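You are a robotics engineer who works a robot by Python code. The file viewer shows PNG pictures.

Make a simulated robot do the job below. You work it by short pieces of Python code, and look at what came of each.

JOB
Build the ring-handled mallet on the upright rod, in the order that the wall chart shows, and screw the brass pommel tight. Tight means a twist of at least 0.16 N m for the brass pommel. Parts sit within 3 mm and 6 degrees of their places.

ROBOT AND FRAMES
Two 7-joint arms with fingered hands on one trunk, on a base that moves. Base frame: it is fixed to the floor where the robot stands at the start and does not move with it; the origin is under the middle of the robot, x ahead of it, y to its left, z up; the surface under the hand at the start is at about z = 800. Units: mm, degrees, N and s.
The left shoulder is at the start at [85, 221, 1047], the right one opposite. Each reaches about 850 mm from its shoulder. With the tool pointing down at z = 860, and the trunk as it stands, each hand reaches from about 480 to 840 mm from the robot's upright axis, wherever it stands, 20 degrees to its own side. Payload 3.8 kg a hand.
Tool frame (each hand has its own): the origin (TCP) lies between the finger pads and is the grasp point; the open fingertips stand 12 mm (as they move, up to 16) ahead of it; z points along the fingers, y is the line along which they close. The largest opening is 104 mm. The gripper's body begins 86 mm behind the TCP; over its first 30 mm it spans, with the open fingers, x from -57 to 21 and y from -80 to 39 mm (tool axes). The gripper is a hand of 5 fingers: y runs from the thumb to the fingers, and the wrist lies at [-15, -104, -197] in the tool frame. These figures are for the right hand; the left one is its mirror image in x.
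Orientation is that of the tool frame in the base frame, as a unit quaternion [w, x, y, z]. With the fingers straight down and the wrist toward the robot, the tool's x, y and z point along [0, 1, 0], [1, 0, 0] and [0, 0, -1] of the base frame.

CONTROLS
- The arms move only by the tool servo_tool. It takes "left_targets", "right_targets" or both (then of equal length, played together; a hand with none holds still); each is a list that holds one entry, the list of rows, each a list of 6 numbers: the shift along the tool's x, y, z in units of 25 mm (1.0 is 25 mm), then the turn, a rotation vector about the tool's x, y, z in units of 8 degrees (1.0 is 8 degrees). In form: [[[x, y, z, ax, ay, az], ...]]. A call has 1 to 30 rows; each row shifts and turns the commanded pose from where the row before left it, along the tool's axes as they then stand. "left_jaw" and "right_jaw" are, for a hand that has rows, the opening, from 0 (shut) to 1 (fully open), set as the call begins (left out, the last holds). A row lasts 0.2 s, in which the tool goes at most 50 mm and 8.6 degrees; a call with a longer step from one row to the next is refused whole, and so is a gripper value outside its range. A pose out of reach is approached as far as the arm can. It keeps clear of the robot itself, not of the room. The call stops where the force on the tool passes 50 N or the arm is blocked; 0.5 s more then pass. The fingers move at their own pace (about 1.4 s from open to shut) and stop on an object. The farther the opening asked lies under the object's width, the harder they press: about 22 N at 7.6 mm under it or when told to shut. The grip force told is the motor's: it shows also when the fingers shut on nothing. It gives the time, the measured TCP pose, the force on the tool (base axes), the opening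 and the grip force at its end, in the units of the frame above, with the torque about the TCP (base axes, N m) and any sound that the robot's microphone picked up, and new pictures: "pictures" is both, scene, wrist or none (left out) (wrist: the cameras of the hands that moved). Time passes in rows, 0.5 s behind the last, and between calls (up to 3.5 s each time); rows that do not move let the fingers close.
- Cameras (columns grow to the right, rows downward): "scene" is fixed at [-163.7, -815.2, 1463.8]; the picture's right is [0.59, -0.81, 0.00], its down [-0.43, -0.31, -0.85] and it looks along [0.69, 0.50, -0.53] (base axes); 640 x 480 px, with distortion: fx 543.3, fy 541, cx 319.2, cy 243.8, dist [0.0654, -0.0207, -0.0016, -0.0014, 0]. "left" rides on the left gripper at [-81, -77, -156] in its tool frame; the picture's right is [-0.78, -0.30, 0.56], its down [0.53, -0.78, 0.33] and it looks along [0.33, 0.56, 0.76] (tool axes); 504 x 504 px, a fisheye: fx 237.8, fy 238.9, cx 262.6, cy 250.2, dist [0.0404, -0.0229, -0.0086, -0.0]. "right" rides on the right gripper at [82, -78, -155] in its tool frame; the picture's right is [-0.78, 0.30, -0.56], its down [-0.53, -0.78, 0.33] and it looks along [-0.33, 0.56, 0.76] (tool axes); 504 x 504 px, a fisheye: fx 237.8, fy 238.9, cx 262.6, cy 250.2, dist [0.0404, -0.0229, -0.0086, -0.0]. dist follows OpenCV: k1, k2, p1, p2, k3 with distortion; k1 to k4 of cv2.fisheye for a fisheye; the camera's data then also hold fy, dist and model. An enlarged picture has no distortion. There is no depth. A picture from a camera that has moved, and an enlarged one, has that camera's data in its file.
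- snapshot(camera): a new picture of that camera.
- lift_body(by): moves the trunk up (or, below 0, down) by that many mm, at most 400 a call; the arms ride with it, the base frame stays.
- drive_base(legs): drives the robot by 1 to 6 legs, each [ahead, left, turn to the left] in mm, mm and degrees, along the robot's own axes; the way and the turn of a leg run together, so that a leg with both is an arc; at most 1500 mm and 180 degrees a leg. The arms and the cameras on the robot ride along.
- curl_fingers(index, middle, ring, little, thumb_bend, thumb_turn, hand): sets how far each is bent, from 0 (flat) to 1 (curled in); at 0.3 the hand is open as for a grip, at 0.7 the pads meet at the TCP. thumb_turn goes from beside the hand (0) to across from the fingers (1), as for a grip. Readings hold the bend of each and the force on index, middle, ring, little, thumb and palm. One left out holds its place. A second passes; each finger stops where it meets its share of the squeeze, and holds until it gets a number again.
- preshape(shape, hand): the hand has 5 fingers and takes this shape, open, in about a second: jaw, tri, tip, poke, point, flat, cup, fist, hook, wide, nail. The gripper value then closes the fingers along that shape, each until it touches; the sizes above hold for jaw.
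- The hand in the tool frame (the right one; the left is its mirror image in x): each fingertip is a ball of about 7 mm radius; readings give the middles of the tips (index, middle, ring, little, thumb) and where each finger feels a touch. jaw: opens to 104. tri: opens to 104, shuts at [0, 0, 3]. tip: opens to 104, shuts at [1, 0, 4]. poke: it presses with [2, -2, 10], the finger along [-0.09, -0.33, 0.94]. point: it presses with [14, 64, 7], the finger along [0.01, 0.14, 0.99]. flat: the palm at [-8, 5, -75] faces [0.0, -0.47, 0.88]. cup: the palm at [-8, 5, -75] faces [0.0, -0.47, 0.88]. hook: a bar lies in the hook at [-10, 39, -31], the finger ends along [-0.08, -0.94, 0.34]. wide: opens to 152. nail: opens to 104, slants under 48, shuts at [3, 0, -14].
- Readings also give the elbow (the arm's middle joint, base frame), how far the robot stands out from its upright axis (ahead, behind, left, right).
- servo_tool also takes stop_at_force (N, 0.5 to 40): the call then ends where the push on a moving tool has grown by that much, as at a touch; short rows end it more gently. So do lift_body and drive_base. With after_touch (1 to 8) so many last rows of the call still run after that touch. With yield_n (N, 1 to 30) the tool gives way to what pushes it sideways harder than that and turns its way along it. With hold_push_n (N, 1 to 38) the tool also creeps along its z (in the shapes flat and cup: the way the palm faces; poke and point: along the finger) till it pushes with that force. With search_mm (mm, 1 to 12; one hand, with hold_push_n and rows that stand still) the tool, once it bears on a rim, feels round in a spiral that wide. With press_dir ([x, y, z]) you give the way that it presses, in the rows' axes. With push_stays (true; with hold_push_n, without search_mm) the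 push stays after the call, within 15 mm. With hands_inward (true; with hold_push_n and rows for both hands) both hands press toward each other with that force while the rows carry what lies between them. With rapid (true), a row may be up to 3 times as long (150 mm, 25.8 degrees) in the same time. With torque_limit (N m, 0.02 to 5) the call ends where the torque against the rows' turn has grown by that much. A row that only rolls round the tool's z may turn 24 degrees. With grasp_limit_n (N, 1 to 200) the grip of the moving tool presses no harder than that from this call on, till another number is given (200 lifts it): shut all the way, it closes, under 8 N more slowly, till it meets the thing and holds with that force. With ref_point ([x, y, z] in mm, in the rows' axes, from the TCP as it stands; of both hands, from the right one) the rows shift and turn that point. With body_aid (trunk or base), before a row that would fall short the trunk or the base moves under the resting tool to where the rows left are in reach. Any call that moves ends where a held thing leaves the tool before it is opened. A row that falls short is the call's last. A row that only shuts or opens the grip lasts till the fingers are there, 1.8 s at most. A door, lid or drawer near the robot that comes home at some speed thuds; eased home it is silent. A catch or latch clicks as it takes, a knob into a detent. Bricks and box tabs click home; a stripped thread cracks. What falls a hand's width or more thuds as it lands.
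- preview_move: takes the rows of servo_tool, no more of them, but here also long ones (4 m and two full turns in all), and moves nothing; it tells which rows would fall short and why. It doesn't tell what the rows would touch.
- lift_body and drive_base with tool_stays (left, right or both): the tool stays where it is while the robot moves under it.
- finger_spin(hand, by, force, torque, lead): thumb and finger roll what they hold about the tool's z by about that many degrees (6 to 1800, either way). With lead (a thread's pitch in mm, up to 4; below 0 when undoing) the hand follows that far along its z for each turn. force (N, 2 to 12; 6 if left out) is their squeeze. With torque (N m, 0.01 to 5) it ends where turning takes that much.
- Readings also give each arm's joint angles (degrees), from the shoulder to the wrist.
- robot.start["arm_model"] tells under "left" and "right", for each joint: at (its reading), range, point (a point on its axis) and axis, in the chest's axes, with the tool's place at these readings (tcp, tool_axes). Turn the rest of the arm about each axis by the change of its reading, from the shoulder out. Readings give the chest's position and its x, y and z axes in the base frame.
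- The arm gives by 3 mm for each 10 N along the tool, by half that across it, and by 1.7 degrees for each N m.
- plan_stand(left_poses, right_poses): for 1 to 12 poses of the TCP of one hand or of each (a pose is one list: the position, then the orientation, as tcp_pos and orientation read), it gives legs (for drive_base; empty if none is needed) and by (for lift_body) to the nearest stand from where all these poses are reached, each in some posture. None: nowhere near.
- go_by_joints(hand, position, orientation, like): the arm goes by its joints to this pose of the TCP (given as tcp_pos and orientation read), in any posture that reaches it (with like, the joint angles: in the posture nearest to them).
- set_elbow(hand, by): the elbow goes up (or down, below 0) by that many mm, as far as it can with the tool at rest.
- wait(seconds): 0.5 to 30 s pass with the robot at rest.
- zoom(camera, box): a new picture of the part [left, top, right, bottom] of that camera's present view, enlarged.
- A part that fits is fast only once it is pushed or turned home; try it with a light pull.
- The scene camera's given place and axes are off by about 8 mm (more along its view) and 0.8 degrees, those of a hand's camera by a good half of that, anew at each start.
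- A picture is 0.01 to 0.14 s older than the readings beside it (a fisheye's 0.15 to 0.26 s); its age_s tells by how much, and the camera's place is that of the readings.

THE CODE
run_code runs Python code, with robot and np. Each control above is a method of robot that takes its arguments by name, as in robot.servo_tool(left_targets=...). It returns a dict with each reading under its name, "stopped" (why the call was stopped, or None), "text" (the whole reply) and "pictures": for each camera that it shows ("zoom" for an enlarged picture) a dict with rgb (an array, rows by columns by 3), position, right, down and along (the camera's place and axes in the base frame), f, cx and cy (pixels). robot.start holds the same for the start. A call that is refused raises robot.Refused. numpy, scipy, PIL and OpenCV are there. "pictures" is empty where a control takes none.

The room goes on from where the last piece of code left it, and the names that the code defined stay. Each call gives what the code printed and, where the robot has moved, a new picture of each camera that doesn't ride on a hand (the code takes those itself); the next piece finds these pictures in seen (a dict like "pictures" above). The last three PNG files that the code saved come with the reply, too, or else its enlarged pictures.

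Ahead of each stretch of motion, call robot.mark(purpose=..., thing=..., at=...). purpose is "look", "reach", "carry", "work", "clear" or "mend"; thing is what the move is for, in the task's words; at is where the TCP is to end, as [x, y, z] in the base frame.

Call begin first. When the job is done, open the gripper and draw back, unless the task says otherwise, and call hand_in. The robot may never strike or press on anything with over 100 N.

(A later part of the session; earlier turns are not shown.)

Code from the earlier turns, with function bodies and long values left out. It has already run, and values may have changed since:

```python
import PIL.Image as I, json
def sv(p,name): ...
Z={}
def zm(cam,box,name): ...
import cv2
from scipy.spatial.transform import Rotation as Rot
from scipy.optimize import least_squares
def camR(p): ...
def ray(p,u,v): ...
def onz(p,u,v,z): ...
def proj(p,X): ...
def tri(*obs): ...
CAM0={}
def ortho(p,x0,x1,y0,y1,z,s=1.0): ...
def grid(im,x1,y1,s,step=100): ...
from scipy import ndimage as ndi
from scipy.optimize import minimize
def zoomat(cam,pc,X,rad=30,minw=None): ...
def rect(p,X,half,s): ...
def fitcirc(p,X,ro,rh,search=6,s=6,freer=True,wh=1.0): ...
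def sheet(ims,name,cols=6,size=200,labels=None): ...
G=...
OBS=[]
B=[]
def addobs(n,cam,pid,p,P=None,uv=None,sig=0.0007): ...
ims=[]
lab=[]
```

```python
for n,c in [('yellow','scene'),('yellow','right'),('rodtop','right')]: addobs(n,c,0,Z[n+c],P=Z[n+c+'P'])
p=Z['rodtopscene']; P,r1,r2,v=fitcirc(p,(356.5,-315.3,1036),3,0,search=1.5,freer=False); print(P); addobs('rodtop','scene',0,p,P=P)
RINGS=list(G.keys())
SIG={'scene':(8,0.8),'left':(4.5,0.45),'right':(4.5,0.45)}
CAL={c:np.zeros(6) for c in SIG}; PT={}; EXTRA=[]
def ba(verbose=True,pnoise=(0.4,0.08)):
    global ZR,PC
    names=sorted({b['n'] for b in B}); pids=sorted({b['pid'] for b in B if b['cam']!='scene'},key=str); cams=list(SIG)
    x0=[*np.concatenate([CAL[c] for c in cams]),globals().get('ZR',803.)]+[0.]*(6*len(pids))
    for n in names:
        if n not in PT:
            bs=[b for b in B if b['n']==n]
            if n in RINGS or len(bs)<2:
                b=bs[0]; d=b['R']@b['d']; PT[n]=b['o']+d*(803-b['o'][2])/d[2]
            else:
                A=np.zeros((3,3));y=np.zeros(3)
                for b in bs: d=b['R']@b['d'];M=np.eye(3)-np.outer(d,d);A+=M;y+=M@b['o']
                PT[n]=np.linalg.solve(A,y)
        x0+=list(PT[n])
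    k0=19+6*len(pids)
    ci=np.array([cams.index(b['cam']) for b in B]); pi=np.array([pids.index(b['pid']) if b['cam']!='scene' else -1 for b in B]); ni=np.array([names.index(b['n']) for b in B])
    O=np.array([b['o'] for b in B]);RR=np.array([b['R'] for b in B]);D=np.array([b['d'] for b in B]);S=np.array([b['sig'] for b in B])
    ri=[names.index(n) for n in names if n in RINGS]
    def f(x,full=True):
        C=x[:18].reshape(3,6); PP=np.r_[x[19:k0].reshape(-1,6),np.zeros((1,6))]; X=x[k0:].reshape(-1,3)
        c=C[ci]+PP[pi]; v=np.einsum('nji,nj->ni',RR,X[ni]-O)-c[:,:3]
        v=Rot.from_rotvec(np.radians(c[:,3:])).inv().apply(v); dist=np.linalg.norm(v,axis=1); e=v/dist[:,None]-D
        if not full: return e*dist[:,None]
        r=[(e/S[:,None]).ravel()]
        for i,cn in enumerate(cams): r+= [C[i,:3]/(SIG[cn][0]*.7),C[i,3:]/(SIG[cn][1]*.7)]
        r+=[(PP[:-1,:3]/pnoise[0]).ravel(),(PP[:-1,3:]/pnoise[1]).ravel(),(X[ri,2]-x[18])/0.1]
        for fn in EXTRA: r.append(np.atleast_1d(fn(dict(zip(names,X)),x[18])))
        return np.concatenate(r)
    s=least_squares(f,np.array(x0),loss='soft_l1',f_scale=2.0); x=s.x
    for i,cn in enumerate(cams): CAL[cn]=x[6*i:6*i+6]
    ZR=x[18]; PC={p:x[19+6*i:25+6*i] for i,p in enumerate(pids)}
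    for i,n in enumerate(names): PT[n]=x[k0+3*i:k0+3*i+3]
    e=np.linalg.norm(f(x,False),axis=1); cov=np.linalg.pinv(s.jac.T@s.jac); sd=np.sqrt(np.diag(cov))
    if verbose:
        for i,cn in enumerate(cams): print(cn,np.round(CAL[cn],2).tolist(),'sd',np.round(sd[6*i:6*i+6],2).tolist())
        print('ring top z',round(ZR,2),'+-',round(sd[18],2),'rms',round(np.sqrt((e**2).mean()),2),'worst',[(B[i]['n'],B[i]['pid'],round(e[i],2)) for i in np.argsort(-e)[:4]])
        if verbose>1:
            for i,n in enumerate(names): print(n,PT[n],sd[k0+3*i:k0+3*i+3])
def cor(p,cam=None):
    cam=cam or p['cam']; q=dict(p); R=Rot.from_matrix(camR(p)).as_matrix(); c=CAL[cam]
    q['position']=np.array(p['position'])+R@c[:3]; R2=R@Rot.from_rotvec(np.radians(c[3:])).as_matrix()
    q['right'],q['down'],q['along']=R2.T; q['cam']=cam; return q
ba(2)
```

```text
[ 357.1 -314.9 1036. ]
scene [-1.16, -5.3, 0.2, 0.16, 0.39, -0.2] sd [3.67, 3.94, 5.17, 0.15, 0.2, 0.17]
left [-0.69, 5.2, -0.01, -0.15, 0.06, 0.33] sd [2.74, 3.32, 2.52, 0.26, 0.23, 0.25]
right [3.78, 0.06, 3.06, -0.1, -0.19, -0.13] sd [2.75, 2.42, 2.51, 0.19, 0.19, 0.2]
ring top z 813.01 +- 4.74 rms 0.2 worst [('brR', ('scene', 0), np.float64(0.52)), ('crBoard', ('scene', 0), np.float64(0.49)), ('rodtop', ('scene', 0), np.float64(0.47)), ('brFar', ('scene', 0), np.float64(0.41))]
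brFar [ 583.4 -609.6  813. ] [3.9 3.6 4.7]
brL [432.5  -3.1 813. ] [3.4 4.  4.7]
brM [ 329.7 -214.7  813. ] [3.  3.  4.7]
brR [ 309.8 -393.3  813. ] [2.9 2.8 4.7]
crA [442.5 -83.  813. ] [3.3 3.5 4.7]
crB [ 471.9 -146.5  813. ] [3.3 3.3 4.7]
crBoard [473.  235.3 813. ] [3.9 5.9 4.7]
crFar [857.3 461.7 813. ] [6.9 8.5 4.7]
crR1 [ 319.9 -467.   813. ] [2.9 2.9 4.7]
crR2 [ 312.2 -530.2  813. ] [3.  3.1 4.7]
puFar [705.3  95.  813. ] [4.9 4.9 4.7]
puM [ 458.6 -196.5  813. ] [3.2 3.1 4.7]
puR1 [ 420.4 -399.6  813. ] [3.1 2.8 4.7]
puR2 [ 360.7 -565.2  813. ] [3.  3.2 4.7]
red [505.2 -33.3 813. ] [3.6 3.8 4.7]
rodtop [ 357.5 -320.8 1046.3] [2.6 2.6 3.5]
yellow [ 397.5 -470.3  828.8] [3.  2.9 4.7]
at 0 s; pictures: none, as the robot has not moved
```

```python
EXTRA.append(lambda X,zr:(zr-807)/2.5); ba(1)
S,L,Rr=[cor(CAM0[c],c) for c in ['scene','left','right']]
zb1,zb3,za3,zd1,zd3=cor(Z['b1'],'scene'),cor(Z['b3'],'scene'),cor(Z['a3'],'right'),cor(Z['d1'],'left'),cor(Z['d3'],'scene')
T=ZR-8
e1=onz(zb3,257,126,T); e0=onz(cor(Z['b2'],'scene'),373,124,T); print('easel bottom',e0,e1)
v=(e0-e1)[:2]; v/=np.linalg.norm(v); u=np.array([v[1],-v[0]]); BA=np.degrees(np.arctan2(u[1],u[0])); print('bench angle',BA)
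def uvz(X): return np.array([X[:2]@u,X[:2]@v,X[2]])
def xyz(U): return np.r_[U[0]*u+U[1]*v,U[2]]
print('e0',uvz(e0),'e1',uvz(e1),'base back',uvz(onz(zb3,443,17,T)))
X,e=tri((S,268,123),(L,278,187),(Rr,122,58)); print('easel TL',uvz(X),e)
X,e=tri((S,415,189),(Rr,275,207)); print('easel TR',uvz(X),e)
print('easel2 bottom right',uvz(onz(zb1,55,152,T)),'back',uvz(onz(zb1,312,87,T)))
X,e=tri((S,256,80),(za3,209,37),(L,197,184)); print('lattice TR',uvz(X),e)
X,e=tri((zb1,583,224),(za3,203,232),(L,264,251)); print('lattice BR',uvz(X),e)
print('wall line',uvz(onz(zd1,0,115,T)),uvz(onz(zd1,225,25,T)),uvz(onz(zb3,640,115,T)),uvz(onz(zb3,470,12,T)),uvz(onz(zb1,610,258,T)),uvz(onz(zb1,245,35,T)))
for nm,a,b in [('tray BL',(419,58),(393,12)),('tray BR',(590,170),(485,106)),('tray FL',(301,130),(312,97))]:
    X,e=tri((zb3,*a),(cor(Z['c2'],'right'),*b)); print(nm,uvz(X),e)
print('front edge',uvz(onz(zb3,0,347,T)),uvz(onz(zb3,115,475,T)),'right edge',uvz(onz(zb3,320,475,T)),uvz(onz(zb3,640,228,T)))
for n in PT: print(n,PT[n],uvz(PT[n]))
for n,c,z in [('brown','scene',T+24),('redD','scene',T+24),('ferr','left',T+16),('pom','scene',T+18)]:
    uv=proj(Z[n+c],Z[n+c+'P'])[0]; X=onz(cor(Z[n+c],c),*uv,z); PT[n]=X; print(n,X,uvz(X))
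zm('scene',[90,30,270,185],'e1');zm('scene',[425,310,515,378],'e2');zm('scene',[140,135,210,188],'e3')
```

```text
scene [-0.4, -2.83, -2.86, 0.16, 0.38, -0.19] sd [3.61, 3.16, 4.58, 0.14, 0.2, 0.17]
left [-1.12, 5.81, 1.53, -0.15, 0.02, 0.35] sd [2.76, 3.37, 2.21, 0.26, 0.22, 0.25]
right [3.09, 0.42, 4.33, -0.09, -0.2, -0.12] sd [2.63, 2.41, 2.4, 0.19, 0.19, 0.2]
ring top z 808.33 +- 2.31 rms 0.2 worst [('crBoard', ('scene', 0), np.float64(0.6)), ('brR', ('scene', 0), np.float64(0.49)), ('rodtop', ('scene', 0), np.float64(0.49)), ('brFar', ('scene', 0), np.float64(0.4))]
easel bottom [574.7 -12.4 800.3] [ 472.2 -422.8  800.3]
bench angle -14.02603007318315
e0 [560.6 127.2 800.3] e1 [ 560.6 -295.8  800.3] base back [ 749.3 -296.4  800.3]
easel TL [ 700.   117.6 1068.6] [1.7, 2.4, 2.9]
easel TR [ 707.8 -296.5 1062.1] [0.2, 0.2]
easel2 bottom right [584.5 740.  800.3] back [773.3 736.  800.3]
lattice TR [ 778.7  274.3 1115.7] [0.4, 1.8, 2.0]
lattice BR [709.5 275.8 875.3] [1.0, 1.5, 0.7]
wall line [780.2 295.4 800.3] [778.2 185.9 800.3] [ 769.8 -455.9  800.3] [ 769.6 -305.3  800.3] [780.6 365.4 800.3] [784.3 861.3 800.3]
tray BL [ 668.6 -342.   832.3] [0.8, 0.8]
tray BR [ 664.6 -484.9  834. ] [0.8, 0.8]
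tray FL [ 557.2 -337.7  826.9] [1.8, 1.8]
front edge [ 322.8 -338.5  800.3] [ 322.2 -445.6  800.3] right edge [ 403.9 -514.1  800.3] [ 680.4 -518.   800.3]
brFar [ 585.2 -611.1  808.3] [ 715.8 -451.1  808.3]
brL [433.3  -0.7 808.3] [420.6 104.4 808.3]
brM [ 329.9 -213.8  808.3] [ 371.9 -127.4  808.3]
brR [ 309.9 -393.5  808.3] [ 396.  -306.6  808.3]
crA [443.4 -81.2 808.3] [449.8  28.7 808.3]
crB [ 472.9 -145.1  808.3] [494.  -26.2 808.3]
crBoard [474.1 239.4 808.3] [402.  347.2 808.3]
crFar [860.8 467.  808.3] [721.9 661.7 808.3]
crR1 [ 320.  -467.6  808.3] [ 423.8 -376.1  808.3]
crR2 [ 312.3 -531.2  808.3] [ 431.7 -439.7  808.3]
puFar [708.   98.1 808.3] [663.1 266.8 808.3]
puM [ 459.6 -195.5  808.3] [493.2 -78.2 808.3]
puR1 [ 421.1 -399.8  808.3] [ 505.5 -285.8  808.3]
puR2 [ 361.1 -566.4  808.3] [ 487.6 -462.   808.3]
red [506.6 -31.1 808.3] [499.   92.6 808.3]
rodtop [ 357.9 -320.6 1043.2] [ 424.9 -224.3 1043.2]
yellow [ 398.1 -471.   824.3] [ 500.4 -360.5  824.3]
brown [776.5 490.  824.3] [634.5 663.6 824.3]
redD [777.6 396.8 824.3] [658.2 573.4 824.3]
ferr [734.7   2.3 816.3] [712.2 180.3 816.3]
pom [764.5 313.5 818.3] [665.8 489.4 818.3]
at 0 s; pictures: e1.png, e2.png, e3.png
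```

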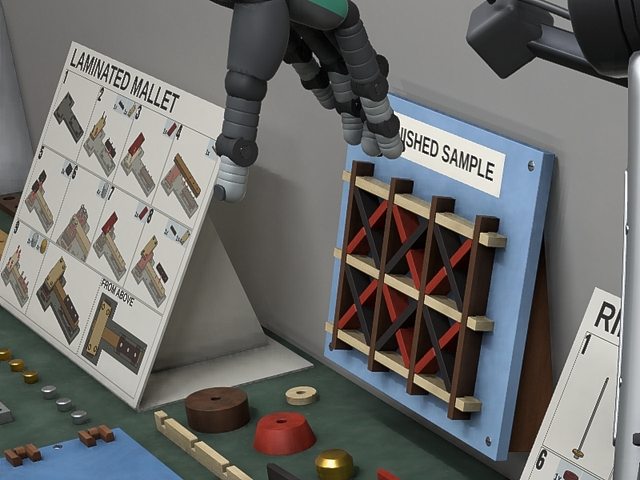

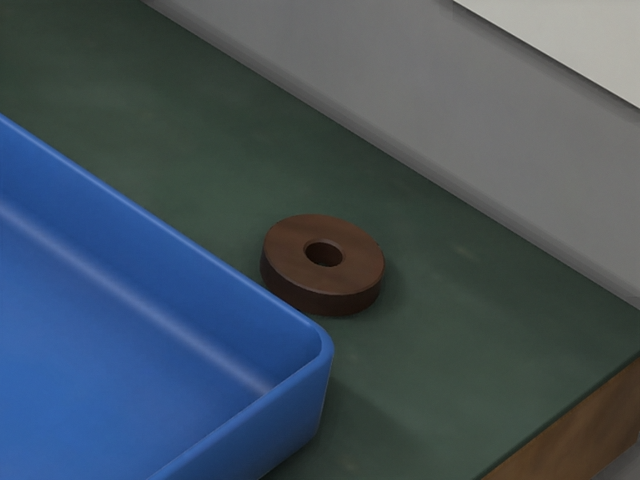

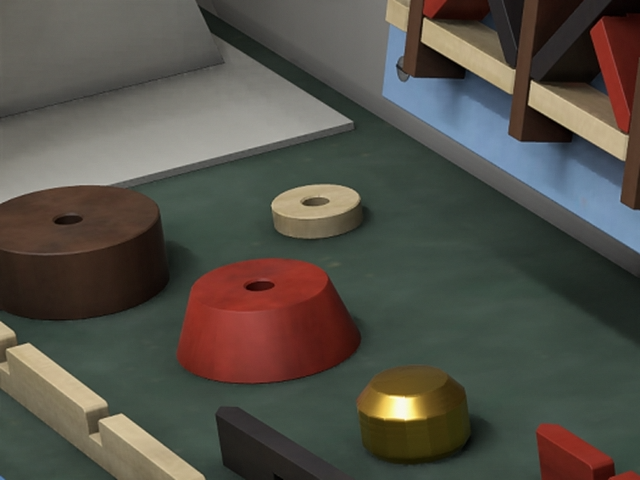

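```python
AM=robot.start['arm_model']; ST=dict(robot.start)
def q2R(q): return Rot.from_quat([q[1],q[2],q[3],q[0]]).as_matrix()
def R2q(R): q=Rot.from_matrix(R).as_quat(); return [float(q[3]),float(q[0]),float(q[1]),float(q[2])]
def rod(a,t):
    K=np.array([[0,-a[2],a[1]],[a[2],0,-a[0]],[-a[1],a[0],0]]); return np.eye(3)+np.sin(t)*K+(1-np.cos(t))*K@K
for h in AM:
    m=AM[h]; m['A']=np.array(m['axis'])/np.linalg.norm(m['axis'],axis=1)[:,None]; m['P']=np.array(m['point']); m['q0']=np.array(m['at']); m['lim']=np.array(m['range']); m['RT']=Rot.from_matrix(np.array(m['tool_axes']).T).as_matrix()
def fk(h,q,ch):
    m=AM[h]; R=ch[1].copy(); t=ch[0].copy(); Ps=[];As=[]
    for i in range(7):
        Ps.append(R@m['P'][i]+t); As.append(R@m['A'][i]); Ri=rod(m['A'][i],np.radians(q[i]-m['q0'][i]))
        t=t+R@(m['P'][i]-Ri@m['P'][i]); R=R@Ri
    return R@np.array(m['tcp'])+t,R@m['RT'],np.array(Ps),np.array(As)
def chest(st=None): st=st or ST; return np.array(st['chest position'],float),Rot.from_matrix(np.array(st['chest axes']).T).as_matrix()
CH0=chest()
def Rz(d): return Rot.from_euler('z',d,degrees=True).as_matrix()
def chest_at(x,y,hd,dz=0): return Rz(hd)@CH0[0]+[x,y,dz],Rz(hd)@CH0[1]
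def ik(h,P,R,ch,q0,it=80,marg=1):
    q=np.array(q0,float); lim=AM[h]['lim']; lo,hi=lim[:,0]+marg,lim[:,1]-marg
    for k in range(it):
        p,r,Ps,As=fk(h,q,ch); e=np.r_[P-p,200*Rot.from_matrix(R@r.T).as_rotvec()]; en=np.linalg.norm(e)
        if en<0.3: break
        J=np.r_[np.cross(As,p-Ps).T,200*As.T]; e=e*min(1,80/en); act=np.ones(7,bool)
        for _ in range(2):
            Ja=J*act; dq=np.degrees(Ja.T@np.linalg.solve(Ja@Ja.T+100*np.eye(6),e))
            bad=((q<=lo+1e-6)&(dq<0))|((q>=hi-1e-6)&(dq>0))
            if not bad.any(): break
            act&=~bad
        q=np.clip(q+dq,lo,hi)
    return q,en
RD=np.array([[0,1,0],[1,0,0],[0,0,-1.]]).T
def ori(h,yaw,tilt=0,pitch=0):
    # yaw: heading of tool y; tilt>0: index side up
    s=1 if h=='right' else -1
    return Rz(yaw)@RD@Rot.from_euler('y',s*tilt,degrees=True).as_matrix()@Rot.from_euler('x',pitch,degrees=True).as_matrix()
print(ori('right',0,30)[:,0],ori('left',0,30)[:,0])
SEEDS={'left':[AM['left']['q0'],AM['right']['q0']*[1,1,1,1,1,1,1],[60,40,-30,80,60,-60,30]],'right':[AM['right']['q0'],AM['left']['q0'],[60,40,-30,80,60,-60,30]]}
def reach(h,P,R,ch):
    best=None
    for s in SEEDS[h]:
        q,e=ik(h,np.array(P,float),R,ch,s,60)
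        if best is None or e<best[1]: best=(q,e)
        if e<1: break
    return best
for h in ['left','right']:
    p,r,Ps,As=fk(h,AM[h]['q0'],CH0); print(h,p,Ps[3],Ps[5])
for h in ['left','right']:
  for tilt in [0,28]:
    for z in [1075,950,830]:
        print(h,tilt,z,[y for y in range(-150,151,15) if reach(h,[358,-320,z],ori(h,y,tilt),CH0)[1]<1])
```

```text
[0.  0.9 0.5] [ 0.   0.9 -0.5]
left [ 496.7  -34.1 1199.4] [ 340.7  234.9 1193.4] [ 392.2  -19.1 1396.6]
right [ 421.3 -433.  1164.8] [ 164.5 -502.9 1075.2] [ 316.9 -448.  1362. ]
left 0 1075 [-90, -75, -60, -45]
left 0 950 [-105, -90, -75, -60, -45]
left 0 830 [-120, -105, -90, -75, -60, -45]
left 28 1075 [-75, -60, -45, -30, -15, 0, 15]
left 28 950 [-90, -75, -60, -45, -30, -15, 0]
left 28 830 [-90, -75, -60, -45, -30, -15, 0]
right 0 1075 [-105, -90, -75, -60, -45, -15, 0, 15, 30, 45, 60, 75, 90, 105, 120]
right 0 950 [-135, -120, -105, -90, 30, 45, 60, 75, 90, 105, 120, 135, 150]
right 0 830 [-105, -90, 45, 60, 75, 90, 105, 120, 135, 150]
right 28 1075 [-120, -105, -90, -30, -15, 0, 15, 30, 45, 60, 75, 90]
right 28 950 [0, 15, 30, 45, 60, 75, 90, 105, 120, 135, 150]
right 28 830 [0, 15, 30, 45, 60, 75, 90, 105, 120, 135, 150]
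at 0 s; pictures: none, as the robot has not moved
```

```python
def pose(h,st=None): st=st or ST; return np.array(st[h+'_tcp_pos'],float),q2R(st[h+'_orientation'])
def toolgrid(p,h,name,x=0):
    P,R=pose(h); im=p['rgb'].copy()
    im=cv2.resize(im,None,fx=1.5,fy=1.5)
    for t in ST[h+'_fingertips']+[[0,0,0],[(-15 if h=='right' else 15),-104,-197],[(82 if h=='right' else -81),-78,-155],[(-8 if h=='right' else 8),5,-75]]:
        a=proj(p,P+R@np.array(t,float))[0]*1.5; cv2.circle(im,tuple(int(k) for k in a),3,(255,0,0),-1)
    for y in range(-150,101,25):
        a=proj(p,[P+R@np.array([x,y,z]) for z in (25,-250)])*1.5; cv2.line(im,tuple(a[0].astype(int).tolist()),tuple(a[1].astype(int).tolist()),(255,255,0) if y==0 else (0,200,255),1)
    for z in range(-250,26,25):
        a=proj(p,[P+R@np.array([x,y,z]) for y in (-150,100)])*1.5; cv2.line(im,tuple(a[0].astype(int).tolist()),tuple(a[1].astype(int).tolist()),(255,255,0) if z==0 else (0,200,255),1)
    I.fromarray(im).save(name)
toolgrid(cor(zm('scene',[200,0,460,195],'h1'),'scene'),'right','h1.png')
toolgrid(cor(zm('scene',[60,0,230,128],'h2'),'scene'),'left','h2.png',x=-10)
zm('scene',[0,260,290,478],'h3')
print('leg',uvz(onz(S,137,420,0)))
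```

```text
leg [392.1 512.6   0. ]
at 0 s; pictures: h1.png, h2.png, h3.png
```

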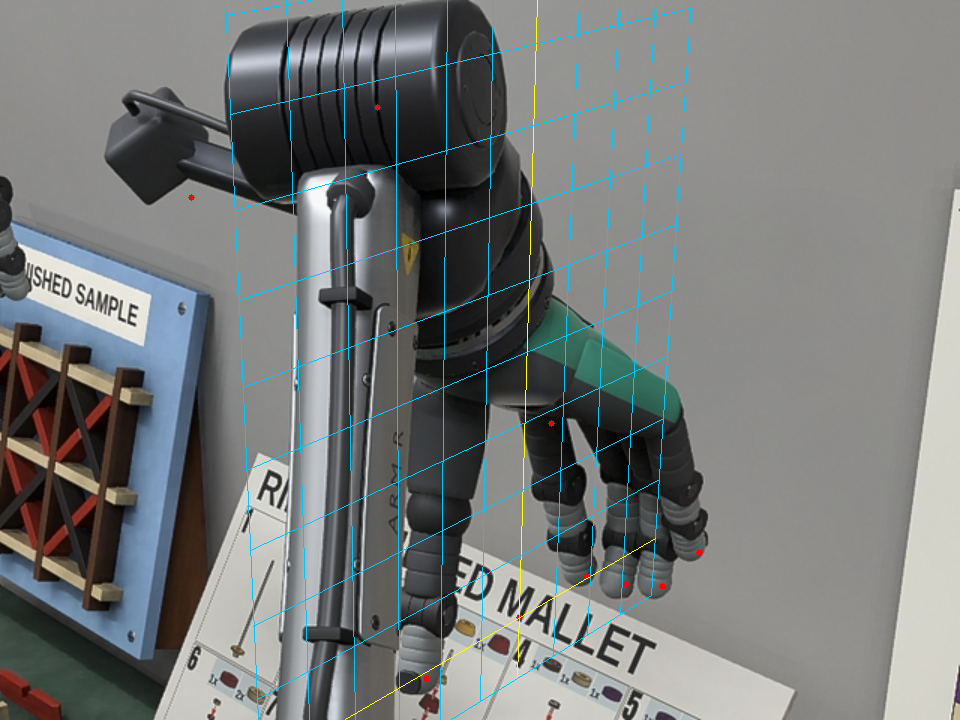

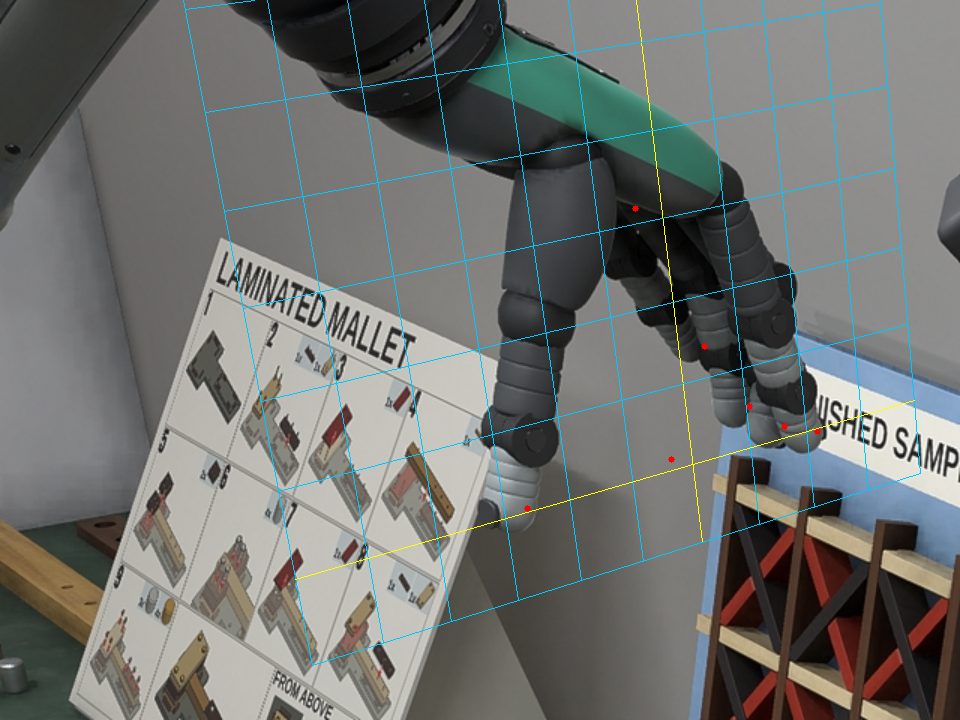

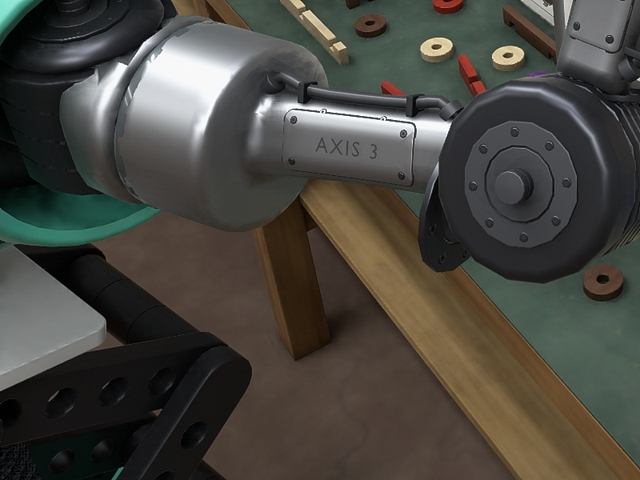

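```python
def orthoB(ps,u0,u1,v0,v1,z,s):
    us=np.arange(u1,u0,-1/s); vs=np.arange(v1,v0,-1/s); U,V=np.meshgrid(us,vs,indexing='ij')
    X=np.c_[U.ravel()[:,None]*u+V.ravel()[:,None]*v,np.full(U.size,z)]; out=np.zeros(U.shape+(3,),np.uint8)
    for p in ps:
        q=proj(p,X).astype(np.float32); mx,my=q[:,0].reshape(U.shape),q[:,1].reshape(U.shape); h,w=p['rgb'].shape[:2]
        m=(mx>0)&(mx<w-1)&(my>0)&(my<h-1); out[m]=cv2.remap(p['rgb'],mx,my,cv2.INTER_LINEAR)[m]
    return out
ps=[S]+[cor(zm('scene',b,'t'),'scene') for b in ([110,130,250,235],[40,160,180,265],[120,190,260,295])]
I.fromarray(grid(orthoB(ps,320,800,50,800,816,1.7),800,800,1.7,50)).save('m1.png')
ps=[L]+[cor(zm('left',b,'t'),'left') for b in ([340,260,480,400],[240,270,380,400],[225,220,335,330])]
I.fromarray(grid(orthoB(ps,320,800,-250,480,816,1.7),800,480,1.7,50)).save('m2.png')
ps=[Rr]+[cor(zm('right',b,'t'),'right') for b in ([10,190,150,330],[60,250,200,390],[140,270,280,410])]
I.fromarray(grid(orthoB(ps,320,800,-550,150,816,1.7),800,150,1.7,50)).save('m3.png')
ze1=cor(Z['e1'],'scene')
def onplane(p,uv,P0,n): o,d=ray(p,*uv); return o+d*((P0-o)@n)/(d@n)
A_,B_=xyz([709.5,275.8,875.3]),xyz([778.7,274.3,1115.7]); n_=np.cross(B_-A_,np.r_[v,0]); n_/=np.linalg.norm(n_)
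print('BL',uvz(onplane(ze1,(325,359),A_,n_)),'BR',uvz(onplane(ze1,(496,459),A_,n_)),'TR',uvz(onplane(ze1,(541,158),A_,n_)))
for a,b in [((496,459),(200,232)),((474,407),(178,193)),((494,241),(177,88)),((541,158),(200,32))]:
    X,e=tri((ze1,*a),(za3,*b)); print(uvz(X),e)
```

```text
BL [709.2 571.2 874.2] BR [709.5 279.2 875.3] TR [ 776.9  288.4 1109.4]
[697.1 260.  886. ] [0.7, 0.7]
[705.5 304.  915.1] [1.8, 1.8]
[ 751.   320.1 1040. ] [2.5, 2.5]
[ 814.6  344.1 1091.3] [0.8, 0.8]
at 0 s; pictures: m2.png, t.png, m3.png
```

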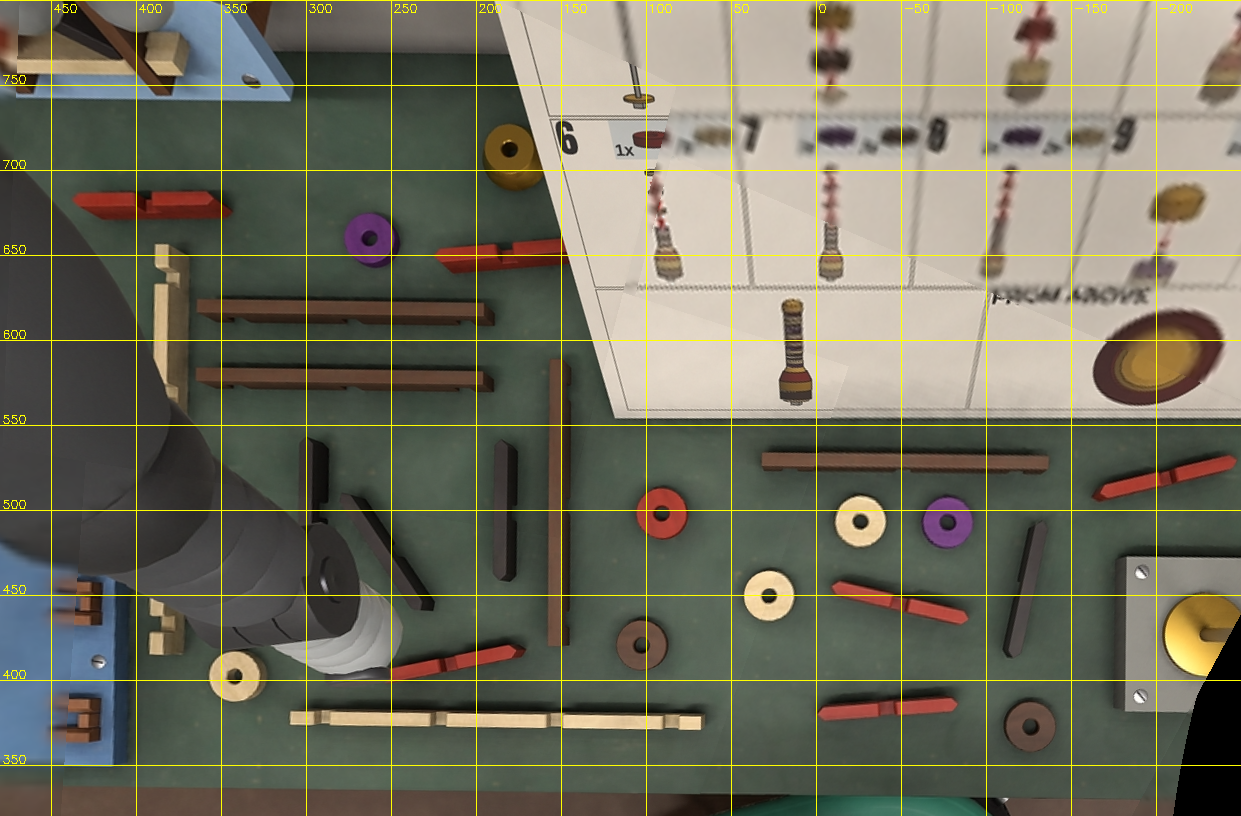

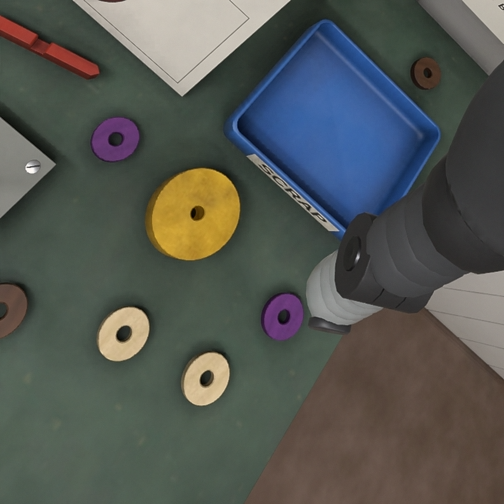

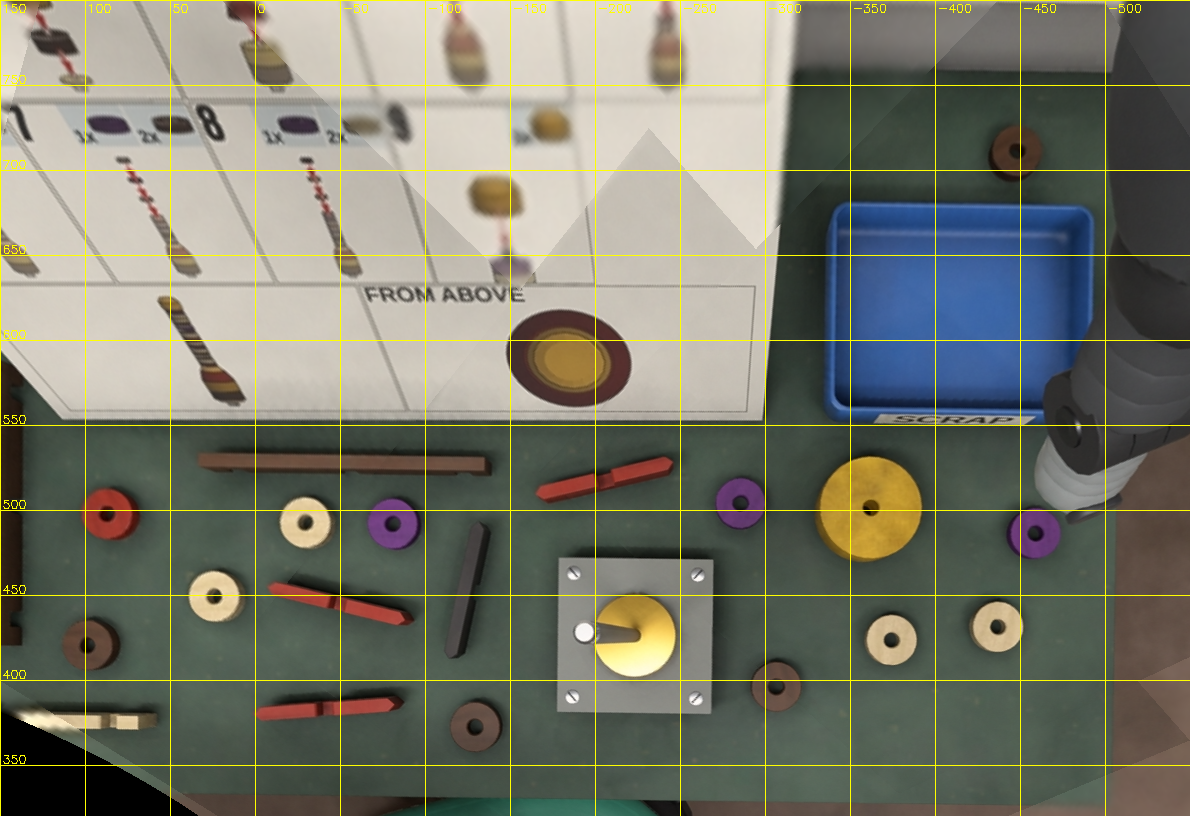

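View /workdir/runs/start0/m1.png

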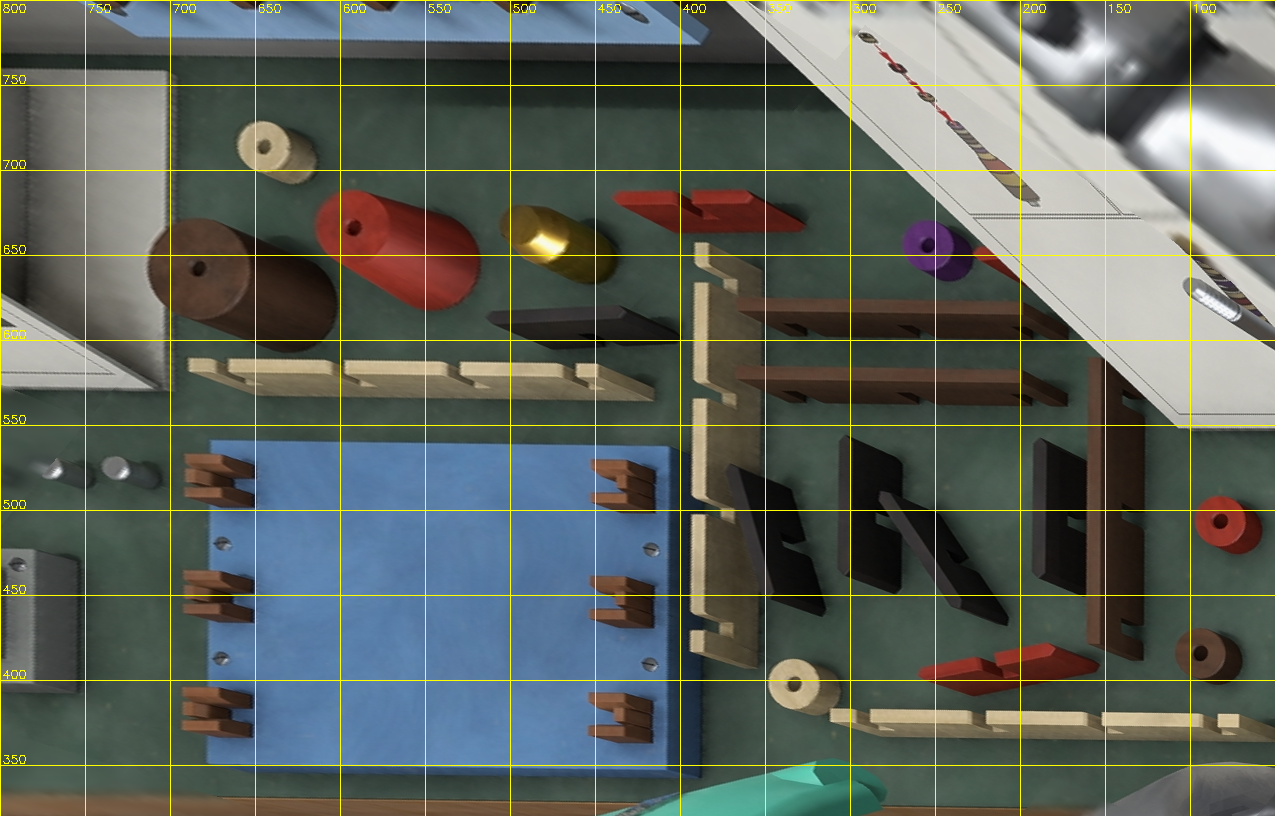

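```python
robot.mark(purpose='reach',thing='brown disc',at=[776,490,825])
r=robot.preshape(shape='tri',hand='left'); ST.update(r); print(r['text'])
toolgrid(cor(zm('scene',[60,0,230,128],'h2'),'scene'),'left','h2.png',x=-10)
r=robot.snapshot(camera='left'); sv(r['pictures']['left'],'l.png')
```

```text
time: 0.9
left_tcp_pos: [496.8, -34.3, 1197.1]
left_orientation: [0.0, 0.707, 0.707, 0.0]
left_contact_force: [-0.9, 0.0, 0.5]
left_wrist_torque: [0.0, -0.06, -0.01]
left_gripper_width: 102.0
left_gripper_force: 0.0
left_shape: tri
left_bend: [0.31, 0.3, 0.92, 0.92, 0.3, 0.97]
left_finger forces: [0.0, 0.0, 0.0, 0.1, 0.0, 0.0]
left_fingertips: [[-9.3, 58.2, 3.9], [8.9, 58.9, 3.9], [25.1, -8.4, -49.7], [37.0, -8.8, -56.0], [-0.6, -59.2, 2.0]]
left_joint angles: [131.9, 7.7, -59.6, 77.1, 72.0, -115.2, 62.6]
left_elbow: [341.1, 233.2, 1194.9]
right_tcp_pos: [420.0, -433.9, 1162.4]
right_orientation: [0.0, 0.707, 0.707, 0.0]
right_contact_force: [0.6, 0.5, -0.4]
right_wrist_torque: [-0.03, -0.03, 0.03]
right_gripper_width: 103.9
right_gripper_force: 0.2
right_shape: jaw
right_bend: [0.3, 0.3, 0.3, 0.3, 0.3, 0.97]
right_finger forces: [0.1, 0.1, 0.1, 0.0, 0.0, 0.0]
right_fingertips: [[5.8, 57.5, 3.9], [-11.4, 58.4, 3.5], [-27.7, 58.7, 0.1], [-43.4, 56.9, -18.2], [-0.2, -59.1, 2.5]]
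right_joint angles: [106.0, 77.2, -30.0, 98.5, 85.6, -115.2, 16.2]
right_elbow: [165.7, -502.5, 1072.3]
trunk travel left (down, up): [-137.0, 319.0]
robot x, y, heading: [-0.0, 0.4, -0.2]
stands out: [572.0, 316.0, 310.0, 568.0]
chest position: [47.6, -0.4, 1058.8]
chest axes: [[0.9648, 0.0, -0.2631], [0.0, 1.0, 0.0001], [0.2631, -0.0001, 0.9648]]
at 1 s; pictures: scene, h2.png, l.png
```

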